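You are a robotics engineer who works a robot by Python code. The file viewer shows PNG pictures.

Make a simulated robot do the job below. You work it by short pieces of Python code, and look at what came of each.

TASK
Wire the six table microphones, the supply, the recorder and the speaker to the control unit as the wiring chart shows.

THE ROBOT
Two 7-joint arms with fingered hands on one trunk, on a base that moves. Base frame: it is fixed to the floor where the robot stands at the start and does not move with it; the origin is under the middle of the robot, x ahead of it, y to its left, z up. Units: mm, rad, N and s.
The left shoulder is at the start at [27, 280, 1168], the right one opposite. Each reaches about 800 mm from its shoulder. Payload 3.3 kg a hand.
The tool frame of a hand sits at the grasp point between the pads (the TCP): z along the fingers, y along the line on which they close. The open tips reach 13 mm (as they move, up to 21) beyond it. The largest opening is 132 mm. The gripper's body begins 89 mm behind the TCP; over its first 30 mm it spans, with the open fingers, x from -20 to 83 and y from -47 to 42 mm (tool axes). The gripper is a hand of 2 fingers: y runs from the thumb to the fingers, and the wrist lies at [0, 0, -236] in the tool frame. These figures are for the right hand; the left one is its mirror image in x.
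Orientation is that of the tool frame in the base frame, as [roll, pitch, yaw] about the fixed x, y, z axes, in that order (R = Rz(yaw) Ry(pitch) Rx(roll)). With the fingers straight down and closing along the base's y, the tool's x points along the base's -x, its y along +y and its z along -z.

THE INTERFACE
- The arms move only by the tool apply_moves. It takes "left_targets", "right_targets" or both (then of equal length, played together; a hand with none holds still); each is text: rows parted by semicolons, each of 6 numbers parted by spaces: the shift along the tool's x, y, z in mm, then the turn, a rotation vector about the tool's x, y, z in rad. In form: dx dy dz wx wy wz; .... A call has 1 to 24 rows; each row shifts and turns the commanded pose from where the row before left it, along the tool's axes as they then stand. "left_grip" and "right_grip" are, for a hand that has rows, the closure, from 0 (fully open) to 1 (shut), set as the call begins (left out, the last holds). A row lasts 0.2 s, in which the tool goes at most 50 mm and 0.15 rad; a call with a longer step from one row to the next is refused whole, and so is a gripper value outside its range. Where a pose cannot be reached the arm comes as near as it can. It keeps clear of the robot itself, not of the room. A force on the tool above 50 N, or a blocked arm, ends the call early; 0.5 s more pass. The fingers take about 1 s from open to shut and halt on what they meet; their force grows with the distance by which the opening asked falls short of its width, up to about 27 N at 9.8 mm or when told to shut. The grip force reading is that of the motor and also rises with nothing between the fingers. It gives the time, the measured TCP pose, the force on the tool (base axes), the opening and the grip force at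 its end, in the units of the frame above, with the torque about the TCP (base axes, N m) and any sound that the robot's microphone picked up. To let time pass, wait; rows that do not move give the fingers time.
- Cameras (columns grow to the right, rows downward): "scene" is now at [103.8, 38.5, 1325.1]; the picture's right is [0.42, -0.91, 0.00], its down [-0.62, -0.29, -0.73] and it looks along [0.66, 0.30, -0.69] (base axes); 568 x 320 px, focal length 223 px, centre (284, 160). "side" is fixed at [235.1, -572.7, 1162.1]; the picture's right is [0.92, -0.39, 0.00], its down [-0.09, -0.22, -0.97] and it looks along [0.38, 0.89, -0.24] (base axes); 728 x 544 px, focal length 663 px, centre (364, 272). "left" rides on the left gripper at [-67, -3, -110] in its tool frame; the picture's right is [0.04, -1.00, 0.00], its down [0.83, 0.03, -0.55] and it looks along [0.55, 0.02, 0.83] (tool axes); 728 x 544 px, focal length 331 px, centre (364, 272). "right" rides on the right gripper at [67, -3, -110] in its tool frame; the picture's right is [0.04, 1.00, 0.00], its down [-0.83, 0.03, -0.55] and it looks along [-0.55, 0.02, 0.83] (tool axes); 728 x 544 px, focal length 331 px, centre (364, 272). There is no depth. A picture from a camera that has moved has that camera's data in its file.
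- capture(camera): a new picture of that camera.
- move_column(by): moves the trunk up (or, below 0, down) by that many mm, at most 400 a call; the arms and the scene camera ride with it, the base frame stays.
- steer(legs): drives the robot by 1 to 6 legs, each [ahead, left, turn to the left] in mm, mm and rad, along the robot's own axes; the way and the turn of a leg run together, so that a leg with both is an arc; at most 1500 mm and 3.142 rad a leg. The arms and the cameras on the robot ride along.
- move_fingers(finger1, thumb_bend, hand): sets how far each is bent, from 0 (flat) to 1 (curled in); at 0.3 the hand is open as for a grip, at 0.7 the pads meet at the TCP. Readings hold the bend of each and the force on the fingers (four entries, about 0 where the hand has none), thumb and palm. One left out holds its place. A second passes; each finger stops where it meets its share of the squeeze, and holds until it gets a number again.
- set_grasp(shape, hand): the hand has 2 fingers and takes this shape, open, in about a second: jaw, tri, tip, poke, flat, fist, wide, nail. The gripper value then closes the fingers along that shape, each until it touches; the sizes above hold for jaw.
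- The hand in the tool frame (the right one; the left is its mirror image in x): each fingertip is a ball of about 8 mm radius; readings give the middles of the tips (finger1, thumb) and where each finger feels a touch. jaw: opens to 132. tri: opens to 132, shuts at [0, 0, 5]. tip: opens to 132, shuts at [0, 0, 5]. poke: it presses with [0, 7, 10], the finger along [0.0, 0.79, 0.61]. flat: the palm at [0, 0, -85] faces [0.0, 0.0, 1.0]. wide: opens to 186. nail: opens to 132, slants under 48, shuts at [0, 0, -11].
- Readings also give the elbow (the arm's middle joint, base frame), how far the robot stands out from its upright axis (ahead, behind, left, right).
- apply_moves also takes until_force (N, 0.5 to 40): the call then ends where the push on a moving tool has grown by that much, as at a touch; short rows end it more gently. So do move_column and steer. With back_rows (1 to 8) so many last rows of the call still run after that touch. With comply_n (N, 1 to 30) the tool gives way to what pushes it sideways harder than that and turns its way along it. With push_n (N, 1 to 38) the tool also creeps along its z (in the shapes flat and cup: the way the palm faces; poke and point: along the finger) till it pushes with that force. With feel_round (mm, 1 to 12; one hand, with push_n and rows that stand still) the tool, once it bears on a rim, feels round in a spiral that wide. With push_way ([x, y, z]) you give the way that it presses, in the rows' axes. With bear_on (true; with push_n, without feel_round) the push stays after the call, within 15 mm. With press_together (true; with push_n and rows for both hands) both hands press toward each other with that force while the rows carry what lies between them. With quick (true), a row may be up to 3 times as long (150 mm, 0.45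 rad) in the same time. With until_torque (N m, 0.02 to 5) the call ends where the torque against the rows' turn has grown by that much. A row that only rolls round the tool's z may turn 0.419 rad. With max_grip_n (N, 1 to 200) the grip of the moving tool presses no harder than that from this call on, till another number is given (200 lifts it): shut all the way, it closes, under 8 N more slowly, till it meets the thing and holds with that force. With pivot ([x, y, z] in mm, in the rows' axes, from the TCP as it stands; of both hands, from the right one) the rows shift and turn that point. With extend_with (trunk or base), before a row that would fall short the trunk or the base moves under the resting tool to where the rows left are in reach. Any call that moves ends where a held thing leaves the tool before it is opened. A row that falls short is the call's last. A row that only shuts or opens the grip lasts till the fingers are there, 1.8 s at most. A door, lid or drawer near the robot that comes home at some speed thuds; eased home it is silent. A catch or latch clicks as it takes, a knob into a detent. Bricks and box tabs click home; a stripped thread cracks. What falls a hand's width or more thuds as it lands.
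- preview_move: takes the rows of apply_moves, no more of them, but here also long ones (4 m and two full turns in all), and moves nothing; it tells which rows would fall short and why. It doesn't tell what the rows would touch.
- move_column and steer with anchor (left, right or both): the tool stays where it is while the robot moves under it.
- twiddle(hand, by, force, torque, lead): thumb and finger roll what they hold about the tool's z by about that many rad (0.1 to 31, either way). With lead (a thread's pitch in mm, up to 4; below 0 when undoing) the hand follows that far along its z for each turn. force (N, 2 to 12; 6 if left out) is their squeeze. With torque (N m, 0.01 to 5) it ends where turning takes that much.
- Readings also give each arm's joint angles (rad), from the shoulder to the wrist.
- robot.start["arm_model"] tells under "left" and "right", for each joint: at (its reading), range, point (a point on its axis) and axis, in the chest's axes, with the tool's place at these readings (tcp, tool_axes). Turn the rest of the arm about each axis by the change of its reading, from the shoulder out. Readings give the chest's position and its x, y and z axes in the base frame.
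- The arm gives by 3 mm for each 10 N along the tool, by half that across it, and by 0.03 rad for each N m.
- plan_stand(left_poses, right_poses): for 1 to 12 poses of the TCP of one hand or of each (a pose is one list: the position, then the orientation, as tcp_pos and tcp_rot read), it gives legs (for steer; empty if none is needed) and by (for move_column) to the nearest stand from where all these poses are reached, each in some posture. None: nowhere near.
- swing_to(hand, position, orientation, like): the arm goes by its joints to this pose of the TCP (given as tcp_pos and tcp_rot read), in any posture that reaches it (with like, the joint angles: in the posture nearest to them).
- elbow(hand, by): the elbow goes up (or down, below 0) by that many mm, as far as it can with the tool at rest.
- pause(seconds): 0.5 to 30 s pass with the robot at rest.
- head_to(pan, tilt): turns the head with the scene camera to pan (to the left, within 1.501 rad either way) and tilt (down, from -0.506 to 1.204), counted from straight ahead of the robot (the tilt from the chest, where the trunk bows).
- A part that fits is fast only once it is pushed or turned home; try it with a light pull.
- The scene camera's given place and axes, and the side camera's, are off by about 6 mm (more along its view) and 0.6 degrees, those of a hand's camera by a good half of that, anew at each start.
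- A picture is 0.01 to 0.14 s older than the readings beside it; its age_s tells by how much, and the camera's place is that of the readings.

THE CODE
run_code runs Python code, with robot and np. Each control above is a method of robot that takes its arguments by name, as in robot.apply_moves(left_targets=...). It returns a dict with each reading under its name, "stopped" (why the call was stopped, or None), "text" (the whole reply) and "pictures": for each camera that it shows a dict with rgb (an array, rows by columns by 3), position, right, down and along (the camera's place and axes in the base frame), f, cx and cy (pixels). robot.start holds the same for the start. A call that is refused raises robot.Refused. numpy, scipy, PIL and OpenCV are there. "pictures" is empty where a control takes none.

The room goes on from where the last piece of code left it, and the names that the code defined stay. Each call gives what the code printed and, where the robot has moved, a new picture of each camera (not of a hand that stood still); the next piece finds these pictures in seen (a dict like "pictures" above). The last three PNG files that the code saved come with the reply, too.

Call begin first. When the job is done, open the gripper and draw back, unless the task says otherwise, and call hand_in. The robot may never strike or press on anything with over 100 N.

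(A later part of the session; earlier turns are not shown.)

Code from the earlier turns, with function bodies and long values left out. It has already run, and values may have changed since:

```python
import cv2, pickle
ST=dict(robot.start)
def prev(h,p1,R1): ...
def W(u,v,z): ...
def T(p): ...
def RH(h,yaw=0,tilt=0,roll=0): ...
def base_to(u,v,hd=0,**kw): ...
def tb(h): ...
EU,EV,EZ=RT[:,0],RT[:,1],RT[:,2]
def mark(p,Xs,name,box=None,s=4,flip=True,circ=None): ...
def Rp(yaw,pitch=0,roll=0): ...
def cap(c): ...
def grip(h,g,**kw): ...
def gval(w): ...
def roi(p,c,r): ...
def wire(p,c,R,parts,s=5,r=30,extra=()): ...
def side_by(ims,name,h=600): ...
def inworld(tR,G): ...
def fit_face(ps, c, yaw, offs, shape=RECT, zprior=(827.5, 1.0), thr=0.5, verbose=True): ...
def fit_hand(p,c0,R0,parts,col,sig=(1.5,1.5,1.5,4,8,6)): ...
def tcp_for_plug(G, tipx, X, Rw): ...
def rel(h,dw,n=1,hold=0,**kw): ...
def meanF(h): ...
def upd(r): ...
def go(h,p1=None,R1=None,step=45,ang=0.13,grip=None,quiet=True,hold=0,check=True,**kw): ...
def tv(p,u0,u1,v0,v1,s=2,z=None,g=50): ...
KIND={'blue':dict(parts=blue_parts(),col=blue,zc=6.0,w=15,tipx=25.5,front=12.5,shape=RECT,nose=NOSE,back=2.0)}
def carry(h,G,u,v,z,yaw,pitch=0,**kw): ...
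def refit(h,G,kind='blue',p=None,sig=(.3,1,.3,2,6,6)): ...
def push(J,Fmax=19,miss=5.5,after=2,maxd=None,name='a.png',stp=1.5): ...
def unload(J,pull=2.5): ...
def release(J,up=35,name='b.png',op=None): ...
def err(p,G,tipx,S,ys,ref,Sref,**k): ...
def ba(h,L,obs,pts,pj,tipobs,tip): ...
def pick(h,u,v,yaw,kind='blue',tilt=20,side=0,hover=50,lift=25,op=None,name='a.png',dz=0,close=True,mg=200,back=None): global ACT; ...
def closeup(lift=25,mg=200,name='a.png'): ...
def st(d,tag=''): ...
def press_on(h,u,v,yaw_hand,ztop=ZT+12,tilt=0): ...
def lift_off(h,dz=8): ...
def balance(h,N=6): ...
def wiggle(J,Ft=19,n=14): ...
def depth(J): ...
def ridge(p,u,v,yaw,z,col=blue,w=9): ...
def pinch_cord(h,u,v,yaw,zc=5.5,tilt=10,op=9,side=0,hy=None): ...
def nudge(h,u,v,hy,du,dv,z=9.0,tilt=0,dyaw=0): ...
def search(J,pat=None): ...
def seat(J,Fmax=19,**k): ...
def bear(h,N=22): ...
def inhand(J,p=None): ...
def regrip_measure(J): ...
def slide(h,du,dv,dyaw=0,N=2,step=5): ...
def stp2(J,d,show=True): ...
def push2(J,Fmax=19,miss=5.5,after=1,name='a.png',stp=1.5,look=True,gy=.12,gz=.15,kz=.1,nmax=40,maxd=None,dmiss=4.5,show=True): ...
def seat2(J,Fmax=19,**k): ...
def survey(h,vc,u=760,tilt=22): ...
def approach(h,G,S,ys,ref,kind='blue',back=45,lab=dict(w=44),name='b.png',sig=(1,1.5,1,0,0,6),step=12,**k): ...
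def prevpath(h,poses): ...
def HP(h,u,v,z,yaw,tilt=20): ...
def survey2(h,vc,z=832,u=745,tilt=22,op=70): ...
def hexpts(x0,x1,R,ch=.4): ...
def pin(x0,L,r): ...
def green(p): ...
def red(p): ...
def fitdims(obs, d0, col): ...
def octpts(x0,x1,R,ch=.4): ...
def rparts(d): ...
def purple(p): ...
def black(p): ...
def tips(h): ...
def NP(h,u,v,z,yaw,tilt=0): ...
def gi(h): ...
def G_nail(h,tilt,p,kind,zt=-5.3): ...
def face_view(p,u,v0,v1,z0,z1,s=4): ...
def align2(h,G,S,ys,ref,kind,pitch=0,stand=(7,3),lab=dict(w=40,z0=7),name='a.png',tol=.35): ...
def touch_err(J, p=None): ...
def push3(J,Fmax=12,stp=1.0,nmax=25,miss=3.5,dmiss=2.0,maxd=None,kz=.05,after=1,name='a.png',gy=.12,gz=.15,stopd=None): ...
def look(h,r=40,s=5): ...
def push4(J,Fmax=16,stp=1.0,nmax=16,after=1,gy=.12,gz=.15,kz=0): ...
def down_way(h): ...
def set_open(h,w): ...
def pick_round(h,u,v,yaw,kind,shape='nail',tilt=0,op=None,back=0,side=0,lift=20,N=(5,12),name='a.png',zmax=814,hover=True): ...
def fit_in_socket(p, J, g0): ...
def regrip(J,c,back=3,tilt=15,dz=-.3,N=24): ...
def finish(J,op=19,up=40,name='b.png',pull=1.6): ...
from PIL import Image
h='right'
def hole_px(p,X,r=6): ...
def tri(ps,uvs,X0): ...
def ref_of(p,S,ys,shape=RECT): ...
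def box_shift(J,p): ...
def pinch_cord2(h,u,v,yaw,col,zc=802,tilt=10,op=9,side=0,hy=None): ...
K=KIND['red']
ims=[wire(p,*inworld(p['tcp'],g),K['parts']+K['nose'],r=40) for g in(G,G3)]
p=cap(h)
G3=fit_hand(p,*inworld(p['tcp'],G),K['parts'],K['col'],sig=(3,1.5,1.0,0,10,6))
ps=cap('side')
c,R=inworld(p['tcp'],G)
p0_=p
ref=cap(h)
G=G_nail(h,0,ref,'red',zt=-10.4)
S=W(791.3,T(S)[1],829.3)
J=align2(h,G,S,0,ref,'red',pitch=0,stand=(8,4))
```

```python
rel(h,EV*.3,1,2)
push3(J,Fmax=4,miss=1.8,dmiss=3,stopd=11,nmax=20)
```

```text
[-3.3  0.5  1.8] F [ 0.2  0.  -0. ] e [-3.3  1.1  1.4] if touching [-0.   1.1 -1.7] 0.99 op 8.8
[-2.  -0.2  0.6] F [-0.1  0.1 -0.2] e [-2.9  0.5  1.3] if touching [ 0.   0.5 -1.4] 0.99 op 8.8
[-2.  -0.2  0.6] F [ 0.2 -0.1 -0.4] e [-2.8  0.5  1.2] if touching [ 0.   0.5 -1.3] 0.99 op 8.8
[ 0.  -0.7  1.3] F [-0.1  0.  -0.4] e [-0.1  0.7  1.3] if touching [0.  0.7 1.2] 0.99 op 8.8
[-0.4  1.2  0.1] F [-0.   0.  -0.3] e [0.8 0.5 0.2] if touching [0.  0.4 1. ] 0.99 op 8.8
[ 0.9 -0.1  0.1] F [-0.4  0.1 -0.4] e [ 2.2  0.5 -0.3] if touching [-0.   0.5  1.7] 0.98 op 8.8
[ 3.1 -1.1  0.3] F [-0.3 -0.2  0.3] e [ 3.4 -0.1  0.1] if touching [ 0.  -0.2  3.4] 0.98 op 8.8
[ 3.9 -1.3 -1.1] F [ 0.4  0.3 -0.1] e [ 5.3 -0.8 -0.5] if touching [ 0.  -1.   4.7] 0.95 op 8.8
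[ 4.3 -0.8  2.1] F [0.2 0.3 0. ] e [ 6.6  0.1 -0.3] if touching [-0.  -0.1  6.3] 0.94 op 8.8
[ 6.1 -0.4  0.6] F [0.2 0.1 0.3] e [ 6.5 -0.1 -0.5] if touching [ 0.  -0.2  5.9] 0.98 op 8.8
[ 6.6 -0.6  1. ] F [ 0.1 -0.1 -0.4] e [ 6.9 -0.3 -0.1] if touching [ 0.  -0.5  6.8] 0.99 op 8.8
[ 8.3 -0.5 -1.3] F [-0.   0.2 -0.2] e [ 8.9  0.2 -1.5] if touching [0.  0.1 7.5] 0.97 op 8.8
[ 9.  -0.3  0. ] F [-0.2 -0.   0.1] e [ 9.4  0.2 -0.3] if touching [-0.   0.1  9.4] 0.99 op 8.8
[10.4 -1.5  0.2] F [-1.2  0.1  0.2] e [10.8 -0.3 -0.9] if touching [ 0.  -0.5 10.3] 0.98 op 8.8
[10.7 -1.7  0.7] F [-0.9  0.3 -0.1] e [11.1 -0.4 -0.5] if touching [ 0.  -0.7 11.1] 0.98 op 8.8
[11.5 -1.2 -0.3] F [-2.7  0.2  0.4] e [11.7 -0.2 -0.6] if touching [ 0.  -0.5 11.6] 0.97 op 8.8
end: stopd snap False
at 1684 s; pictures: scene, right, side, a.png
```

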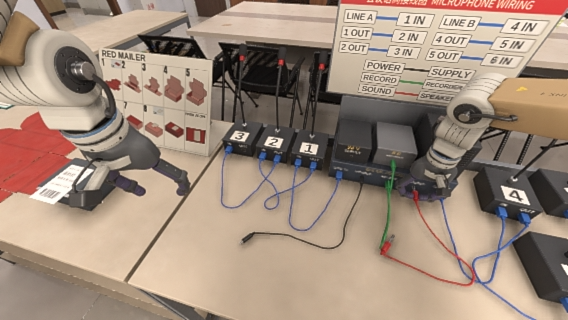

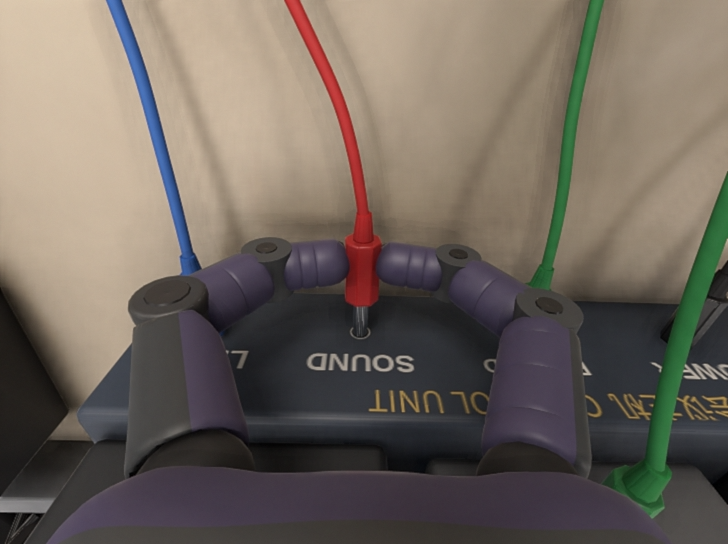

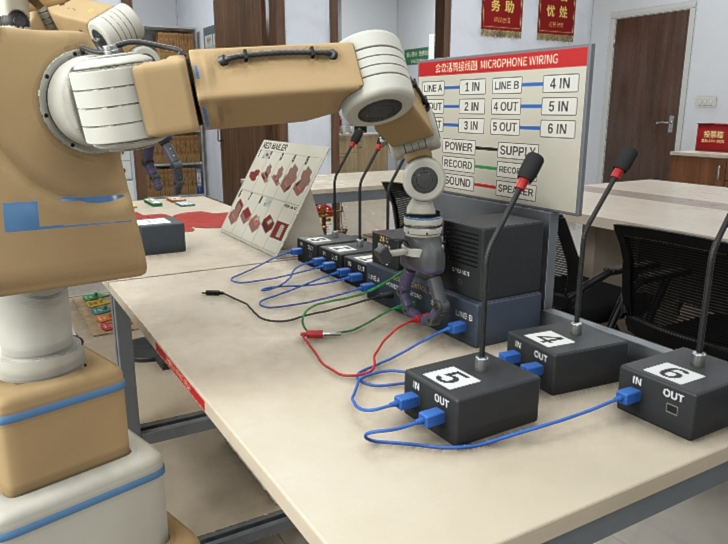

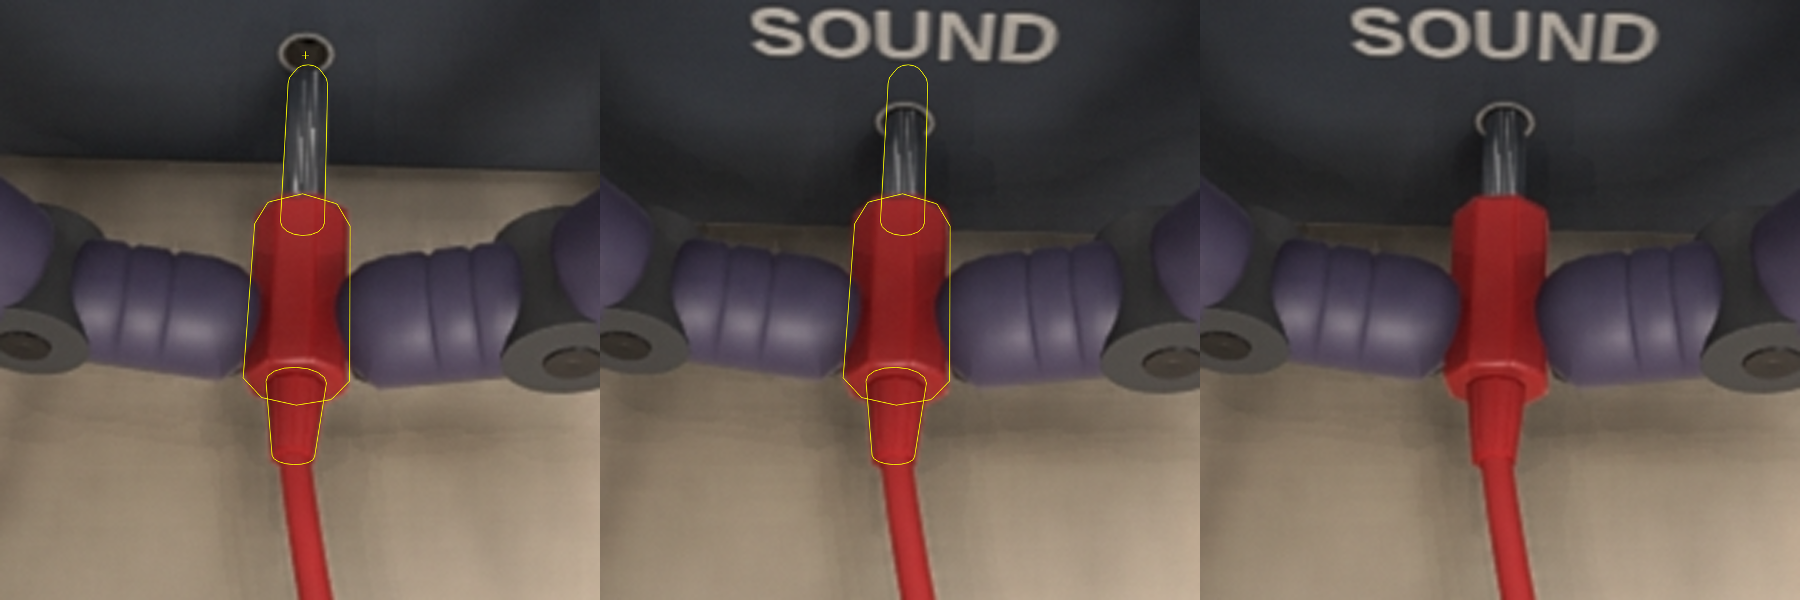

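```python
push3(J,Fmax=4.8,miss=1.8,dmiss=3,stopd=14.5,nmax=4)
print(ST.get(h+'_touch'),ST[h+'_moment'])
ps=cap('side');im=ps['rgb']
Image.fromarray(cv2.resize(np.ascontiguousarray(im[190:350,350:540]),None,fx=6,fy=6,interpolation=cv2.INTER_CUBIC)).save('b.png')
```

```text
[11.4 -0.4  0.5] F [-3.1  0.2 -0.2] e [11.9 -0.1  0. ] if touching [ 0.  -0.3 12.6] 0.99 op 8.8
[12.8 -1.2 -0.9] F [-3.1  0.3  0.1] e [13.7 -0.5 -0.5] if touching [-0.  -0.8 14.2] 0.99 op 8.8
[14.  -0.3  0. ] F [-2.7  0.2  0.3] e [14.2 -0.3  0.3] if touching [ 0.  -0.6 15.7] 0.98 op 8.2
[14.8 -1.8  0.4] F [-2.5 -0.1  0.2] e [15.4 -0.2  0.8] if touching [ 0.  -0.5 17.7] 0.98 op 8.2
end: stopd snap False
[[0.3, 6.1, -10.1], [0.2, -6.5, -10.0]] [-0.01, -0.02, 0.01]
at 1688 s; pictures: scene, right, side, a.png, b.png
```

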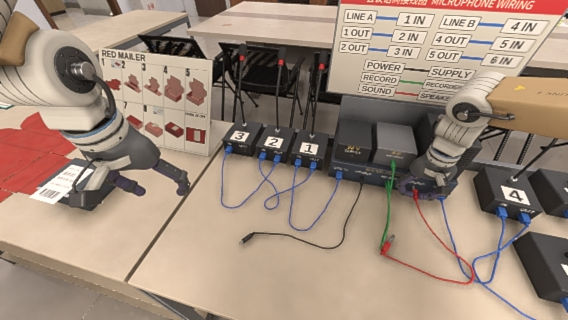

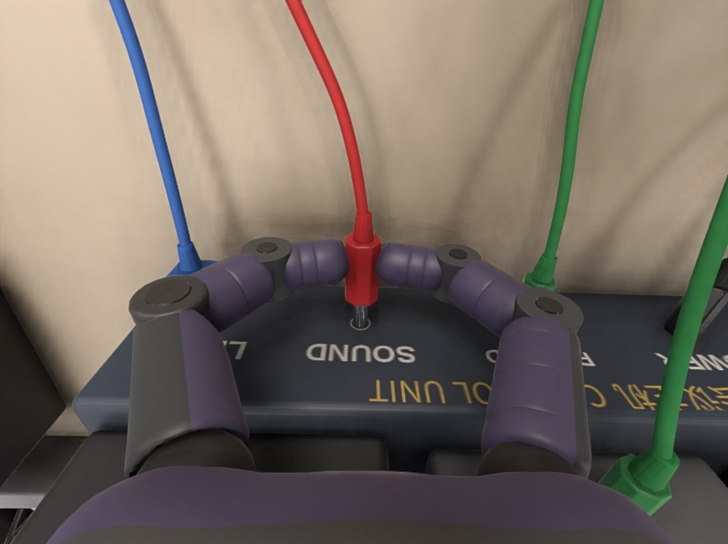

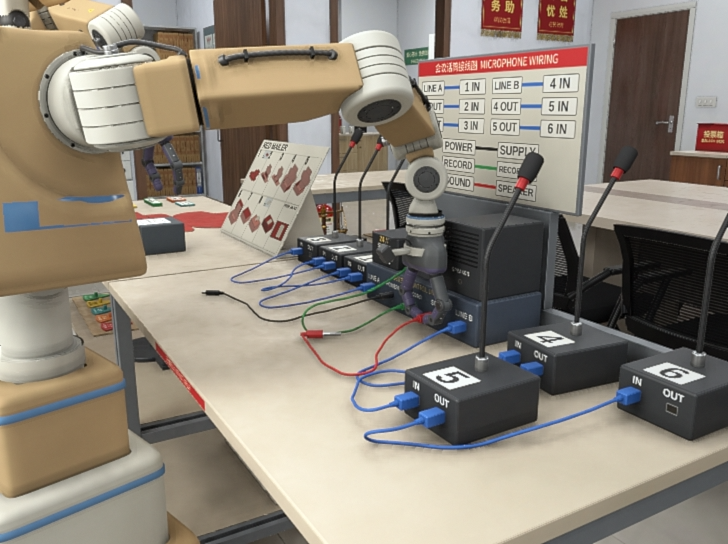

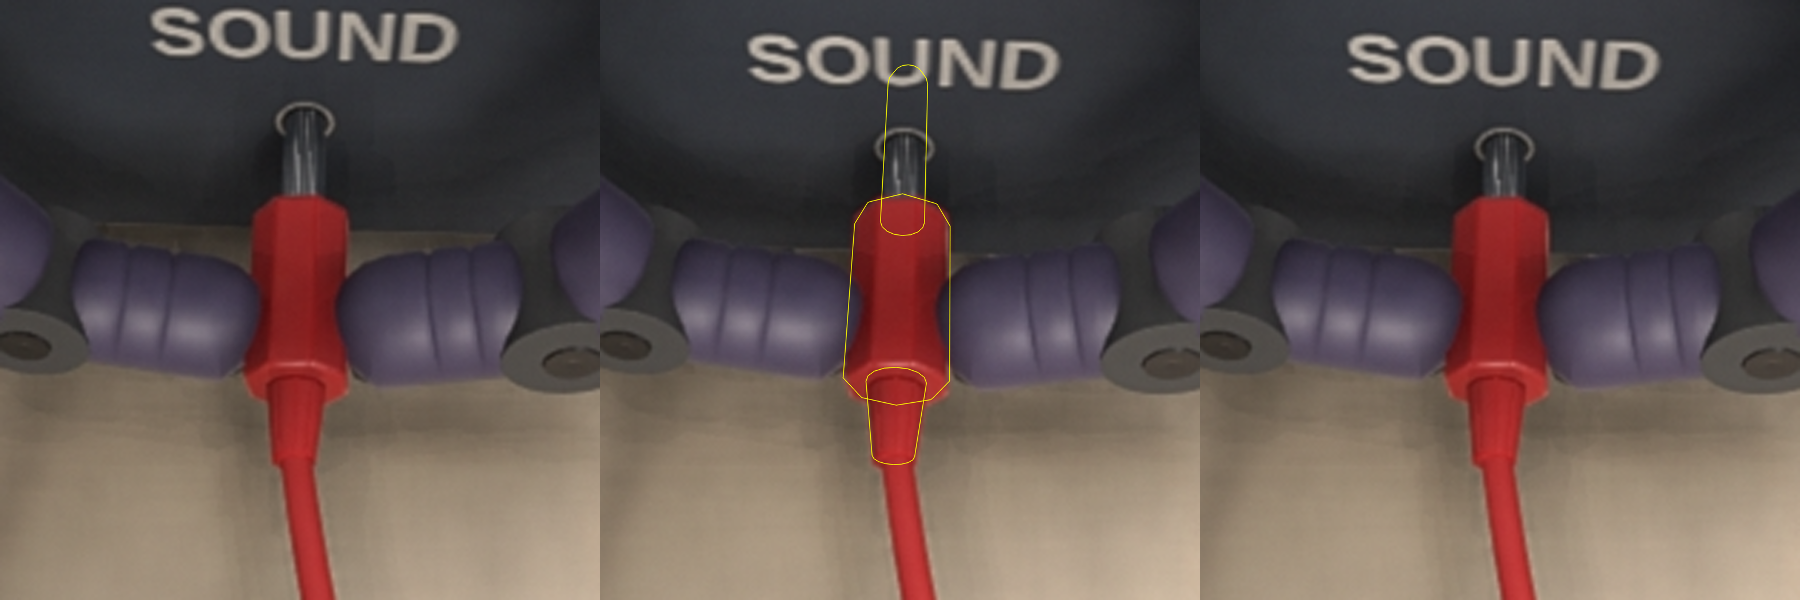

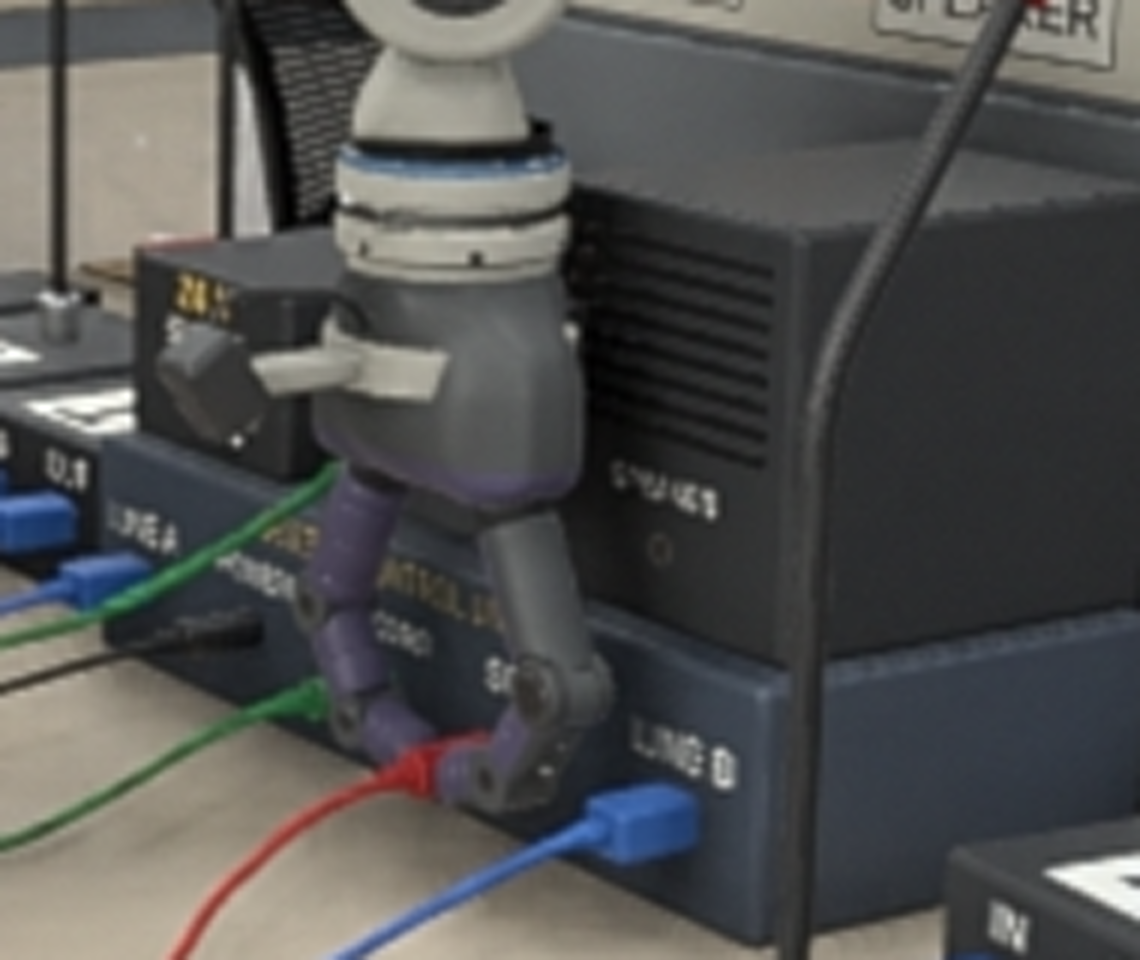

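```python
rel(h,-EU*.6,1,3);print(T(meanF(h)).round(1))
grip(h,gval(22),max_grip_n=200);upd(robot.pause(seconds=.8));gi(h)
p=cap(h);x,e,c,R,sc=fit_in_socket(p,J,15);print(x,e,sc,T(c).round(1))
side_by([wire(p,c,R,K['parts'],r=35),mark(p,[],None,roi(p,c,35),5)],'b.png')
c=W(T(c)[0],T(c)[1],829.3)
ims=regrip(J,c,tilt=20,dz=-1);side_by(ims,'a.png');print(T(meanF(h)).round(1))
```

```text
[ 1.3 -0.4  0.5]
tips [756.1 231.8 829.7] [[-0.1, 19.0, -11.0], [0.7, -20.2, -10.9]] touch None ff [0.1, 0.1, 0.0, 0.0, 0.1, 0.0] open 22.0 gf 0.1 F [-0.  -0.  -0.1]
[13.4  0.4  5.1] 0.032 0.99 [765.4 231.7 827.2]
tips [763.2 231.9 828.5] [[0.0, 11.5, -11.1], [1.1, -13.4, -12.0]] touch [[-0.5, 6.0, -12.5], [-0.1, -8.5, -11.9]] ff [3.1, 0.1, 0.0, 0.1, 2.8, 0.1] open 10.0 gf 4.1 F [0.6 0.3 0. ]
tips [764.1 231.7 828.6] [[0.0, 11.1, -11.9], [-0.5, -13.4, -11.5]] touch [[-0.3, 5.9, -12.1], [-0.2, -7.1, -13.2]] ff [20.2, 0.0, 0.0, 0.0, 19.7, 0.0] open 7.9 gf 23.7 F [1.  0.8 0. ]
[1.  0.8 0. ]
at 1697 s; pictures: scene, right, side, b.png, a.png
```

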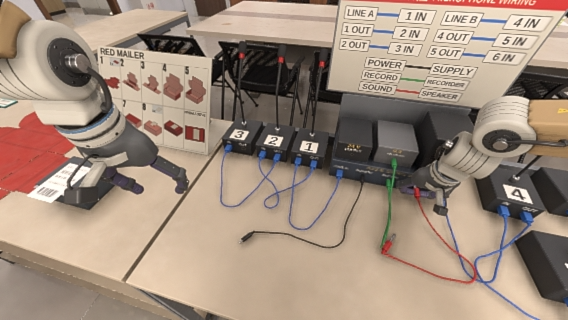

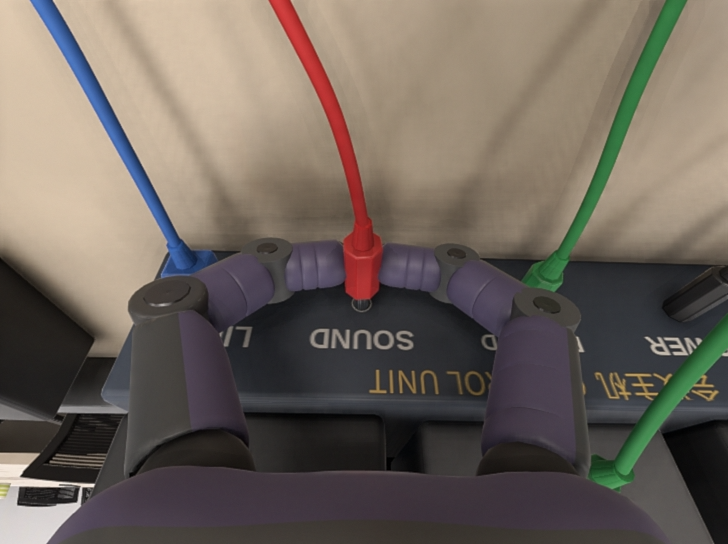

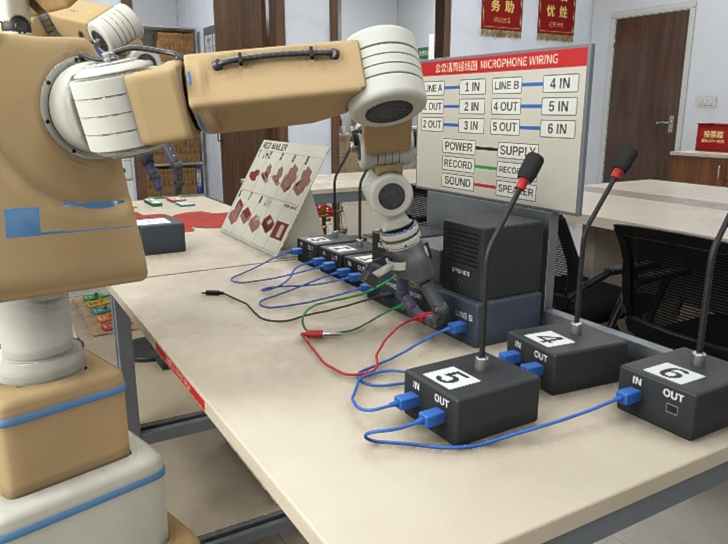

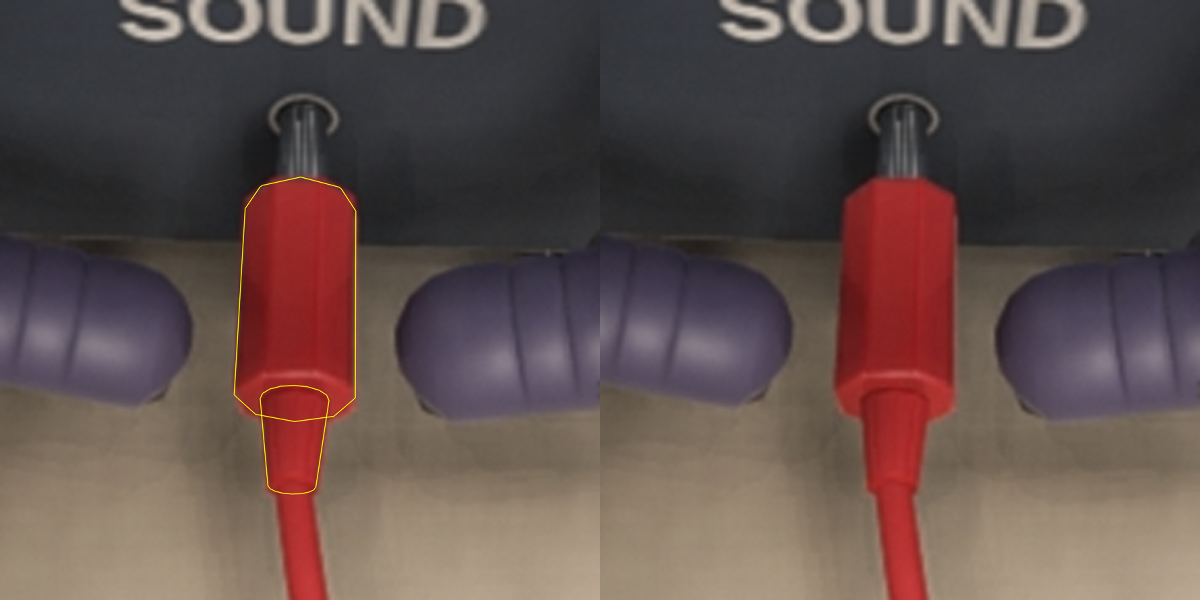

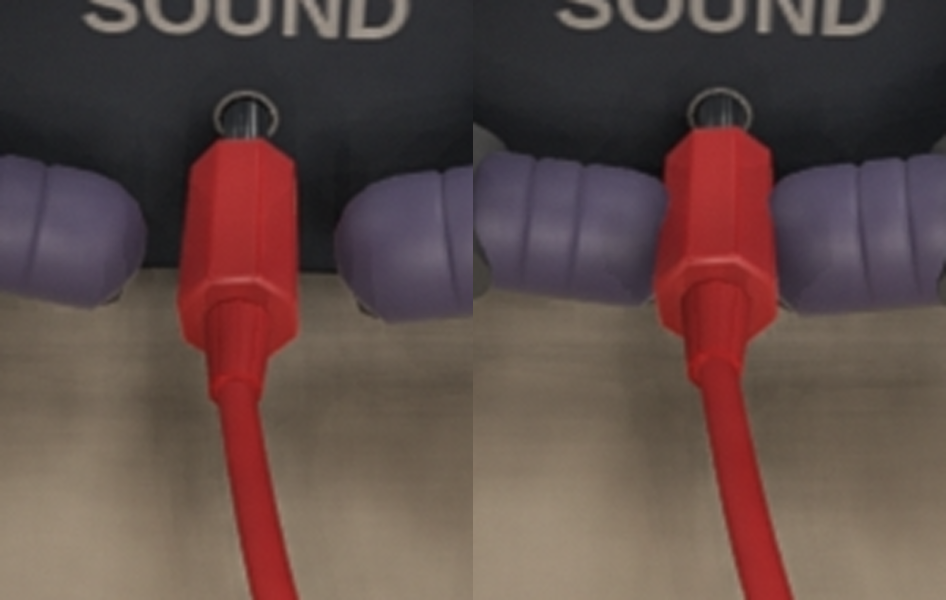

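```python
sn,why=push4(J,Fmax=15,nmax=22);side_by([look(h)],'a.png')
```

```text
[-26.9  -0.4  -0.7] F [-0.3  1.  -0.1] op 8.0
[-26.9  -0.4  -1.1] F [-3.6  1.  -0.4] op 8.0
[-25.8  -1.3  -1. ] F [-3.5  0.2  0.2] op 8.0
[-25.7  -1.4   0.1] F [-3.4  1.8 -0.4] op 7.9
[-25.3  -1.6  -0.3] F [-5.6  1.9  0. ] op 7.6
[-25.1  -1.4  -0.2] F [-7.5  2.   0. ] op 7.6
[-24.2  -0.3  -0.5] F [-9.   1.6 -0.4] op 7.6
[-22.8  -0.3  -1.5] F [-9.3  1.8  0.3] op 7.6
[-22.3  -0.3  -1.6] F [-10.2   1.7  -0.1] op 7.6
[-21.7  -0.6  -1.8] F [-11.2   1.1   0.2] op 8.0
[-21.   -0.3  -1.1] F [-9.   0.3 -0.8] op 8.0
[-17.8   0.1  -0.6] F [-8.  -0.3  0.1] op 7.9
[-17.8   0.1  -0.6] F [-8.  -0.5  0.2] op 7.9
[-16.1  -0.2  -1.6] F [-7.6 -0.1 -0.4] op 7.9
[-15.8  -0.3  -1.2] F [-7.5  0.2 -0.1] op 7.9
[-13.2   0.2  -0.4] F [-7.5 -0.2 -0.4] op 7.9
[-13.2   0.2  -0.4] F [-7.7 -0.1  0.2] op 7.9
   HEARD snap t 1714.1
[-13.1  -0.3  -1. ] F [-7.5 -0.5  0.1] op 7.9
[-13.   -0.7  -1. ] F [-8.   1.4  0.1] op 7.9
end snap True
at 1715 s; pictures: scene, right, side, a.png
```

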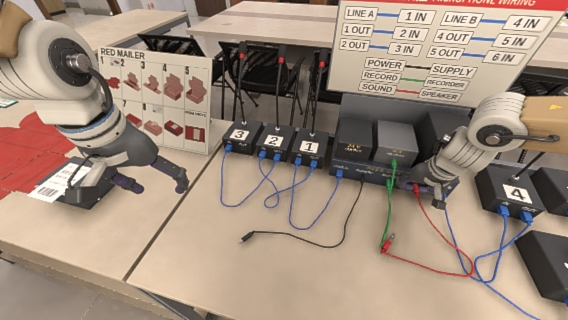

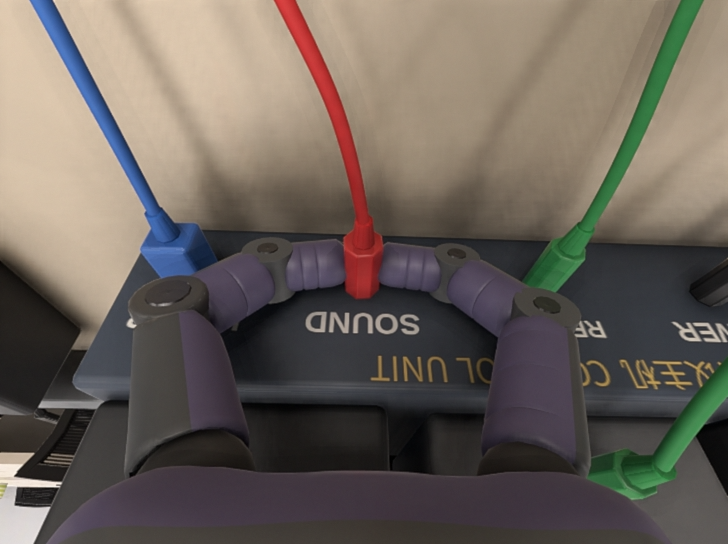

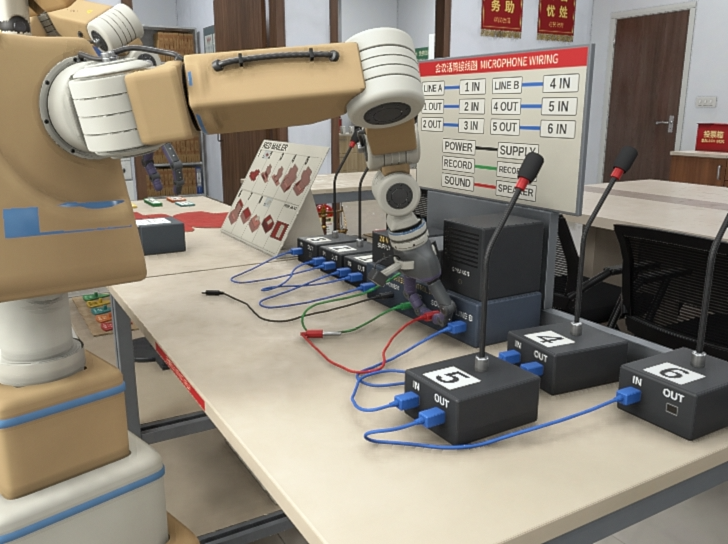

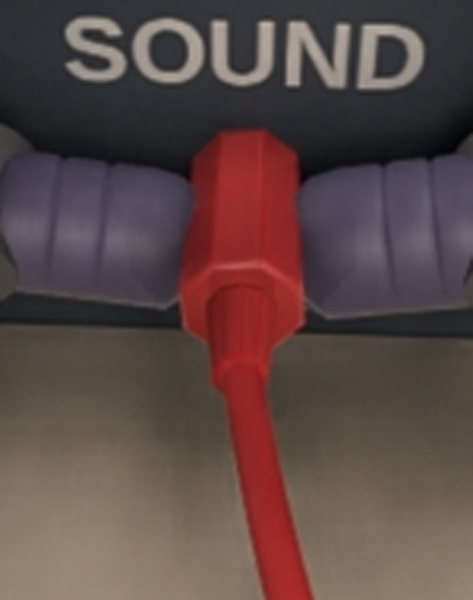

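```python
finish(J,op=20)
```

```text
[-13.2  -0.6  -0.2] [-9.8  2.2 -1.8]
[-12.8  -0.4  -0.1] [-9.   0.5 -2. ]
[-11.5  -0.8  -0.8] [-11.8   1.3  -0.5]
unload [[-12, 1, 0], [-8, 0, -1], [-2, 2, -2], [-1, 0, -2], [2, 0, -2]]
[-12.6   0.2  -0.7]
gap,yaw,pitch [-1.9  0.1  4.1] 0.034 0.96
at 1725 s; pictures: scene, right, side, b.png
```

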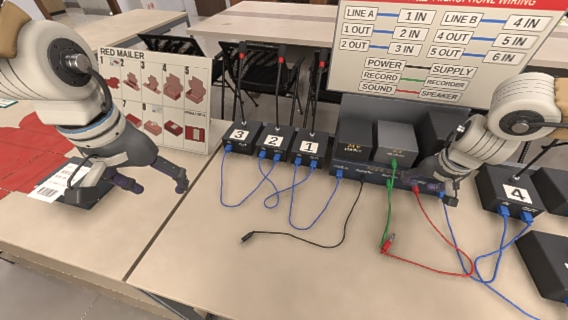

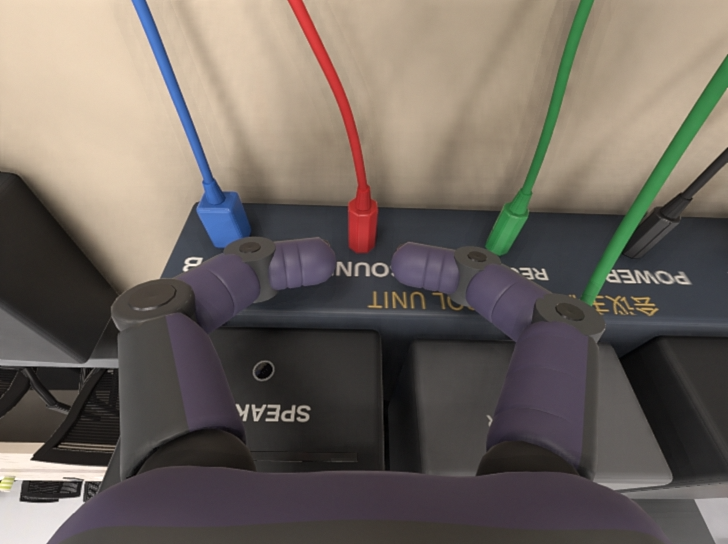

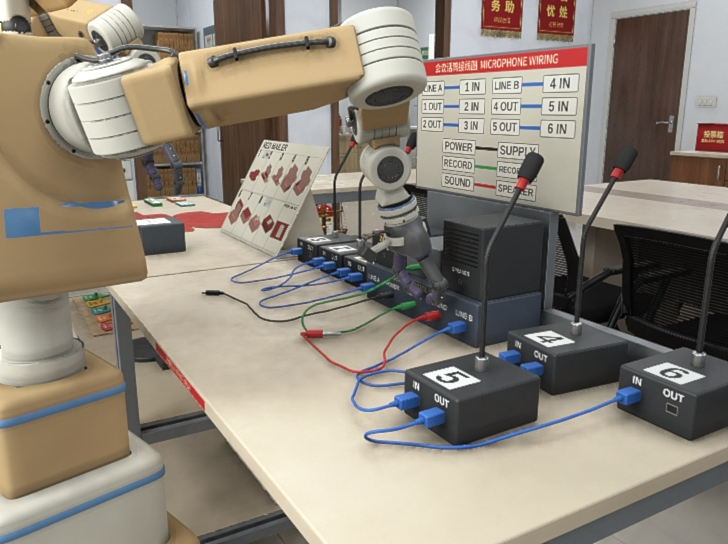

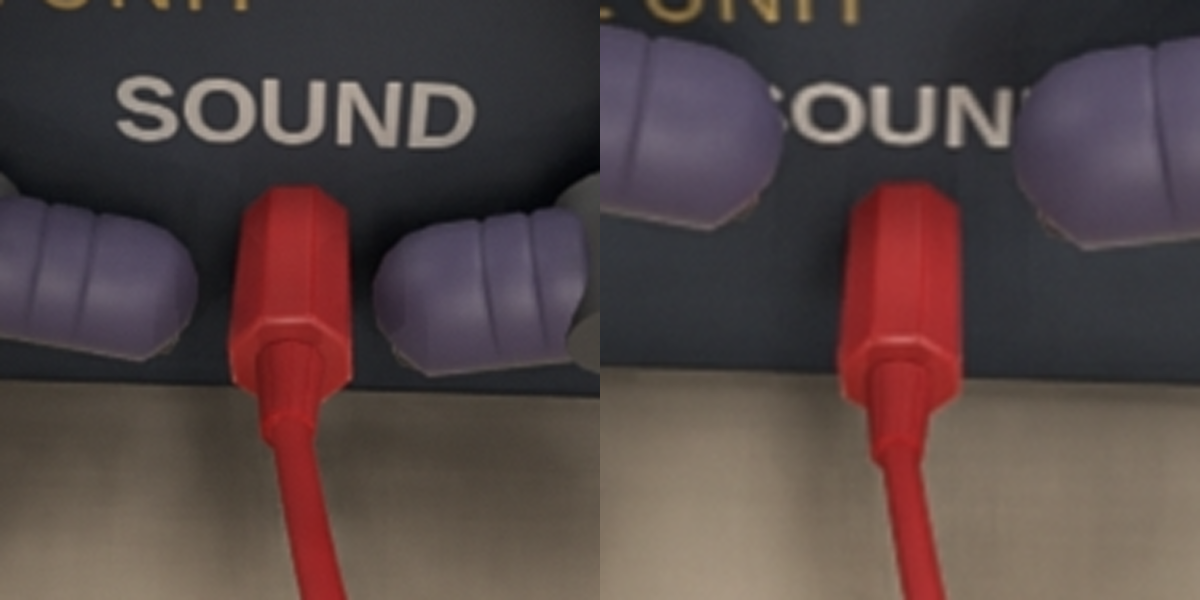

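```python
SK=[cap(h)]
for u,v,z,t in((735,205,900,10),(720,178,885,15),(745,192,915,15),(700,192,905,0)):
    go(h,*NP(h,u,v,z,0,t),step=15,hold=4);SK.append(cap(h))
Ssp,ys,d=fit_face(SK,W(802,192,892),0,[0],shape=K['shape'],zprior=(892.5,3))
side_by([mark(q,[Ssp],None,roi(q,Ssp,25),6) for q in SK],'b.png',350)
Image.fromarray(face_view(SK[-1],T(Ssp)[0],120,270,850,950,6)).save('c.png')
go(h,W(600,290,915),RH(h,0,0),step=25,hold=4,grip=gval(45));p=cap(h)
Image.fromarray(tv(p,480,760,130,410,3)).save('a.png')
```

```text
face [803.7 191.  892.3  -0. ] n [0.86, 0.9, 0.92, 0.91, 0.9] chi 0.27 last d [-0.1  0.4 -0.1]
at 1733 s; pictures: scene, right, side, b.png, c.png, a.png
```

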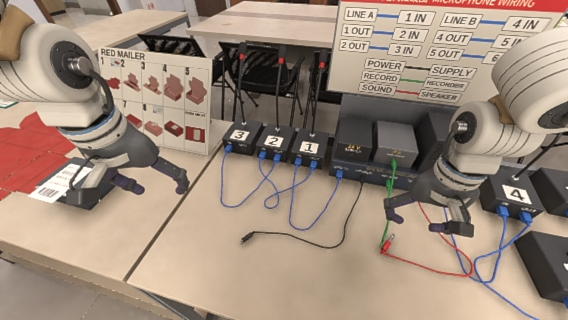

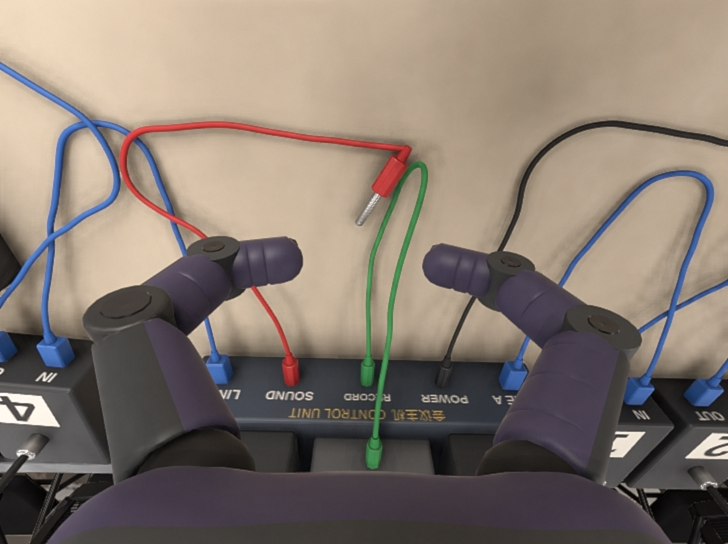

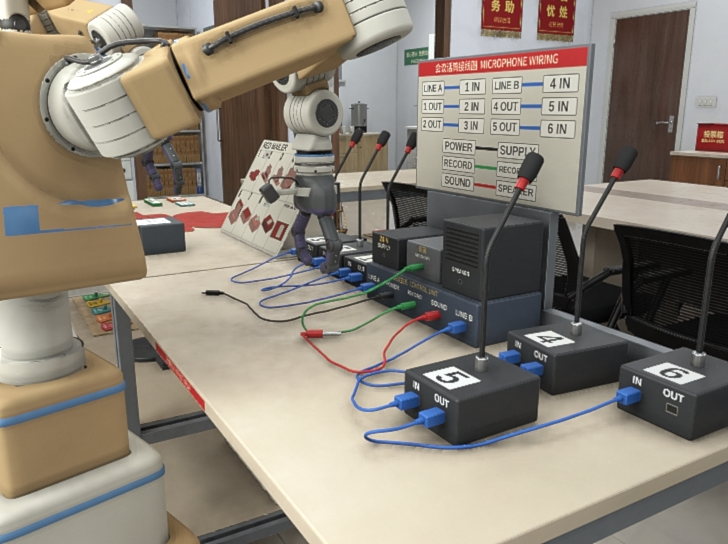

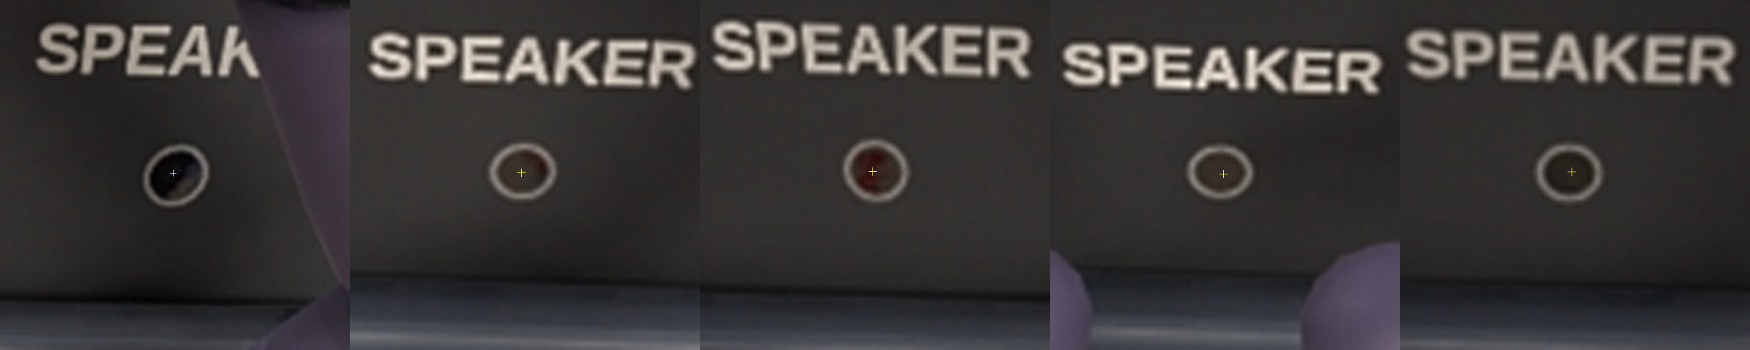

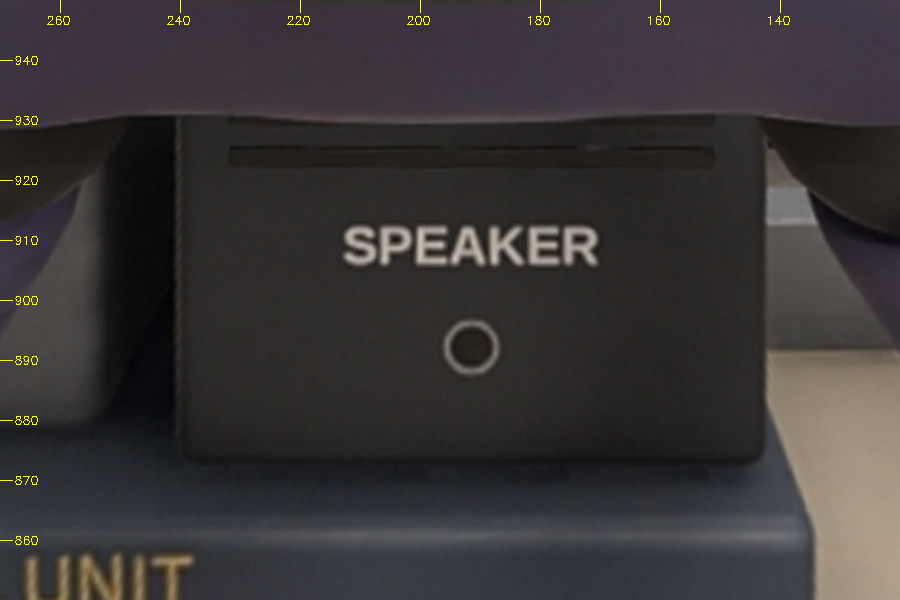

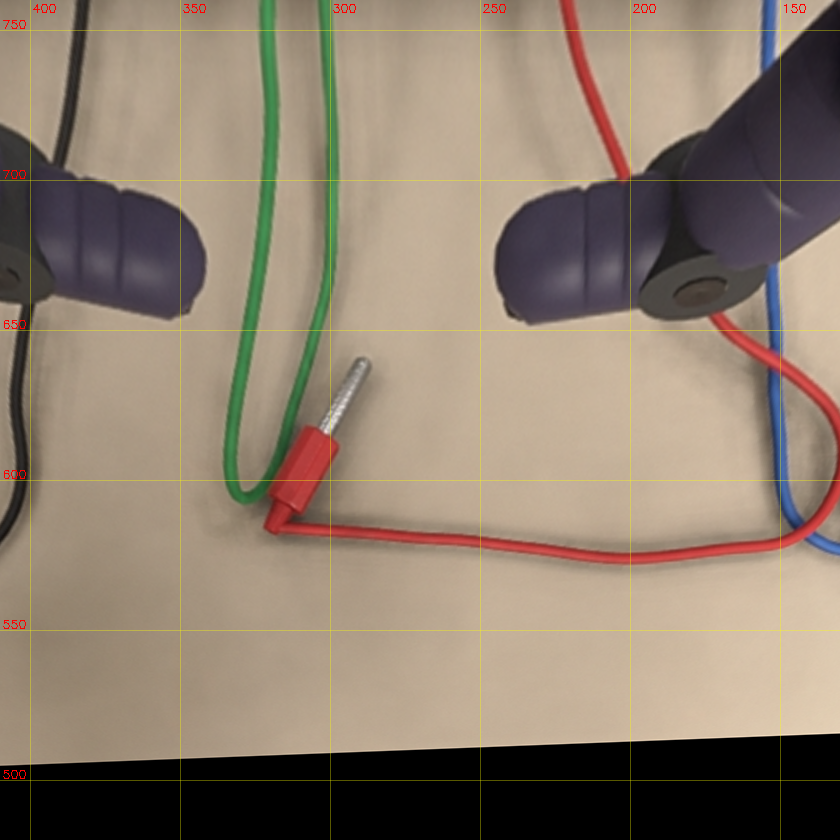

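```python
print(ST['robot x, y, heading'],{k:v for k,v in ST.items() if 'chest' in k or 'stand' in k or 'out' in k})
go(h,W(600,330,950),RH(h,20,0),step=30)
base_to(209,522,15)
ps=cap('scene');Image.fromarray(tv(ps,400,820,240,800,2)).save('b.png')
for yw in (90,120,148):
    print(yw,prevpath(h,[NP(h,560,520,930,yw/2),NP(h,540,630,900,yw),NP(h,535,632,806,yw)]))
tb('left')
```

```text
[150.2, 474.5, 0.393] {'stands out': [372.0, 305.0, 478.0, 506.0], 'chest position': [160.3, 476.7, 1162.7], 'chest axes': [[0.9241, 0.3802, -0.0385], [-0.3805, 0.9248, 0.0001], [0.0356, 0.0145, 0.9993]], 'right hand out of reach, approached as far as the arm can': 'row 1 (row 1: joint 3, 4 at its end (1 is at the shoulder); short by 6.0 mm and 0.0 rad)', "right joints allow a turn about the tool's z of": [1.222, -4.712], "left joints allow a turn about the tool's z of": [4.538, -1.396]}
base [210.4 519.9] 15.16 None
90 right hand would fall short: row 2 (row 2: the arm would meet the robot's body; short by 13.0 mm and 0.087 rad; another posture of the arm reaches the last pose; with extend_with the robot looks for a place from which the rows are in reach)
120 right hand would fall short: row 2, 3 (row 2: the arm would meet the robot's body; short by 5.0 mm and 0.052 rad; another posture of the arm reaches the last pose; with extend_with the robot looks for a place from which the rows are in reach)
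148 right hand would fall short: row 2 (row 2: the arm would meet the robot's body; short by 8.0 mm and 0.087 rad; another posture of the arm reaches the last pose; with extend_with the robot looks for a place from which the rows are in reach)
left T [ 495.   827.6 1003.9] F [-0.5 -0.3  0.8] J [2.391, 0.553, -1.967, 2.194, -1.223, 0.379, 1.614]
at 1736 s; pictures: scene, right, left, side, b.png
```

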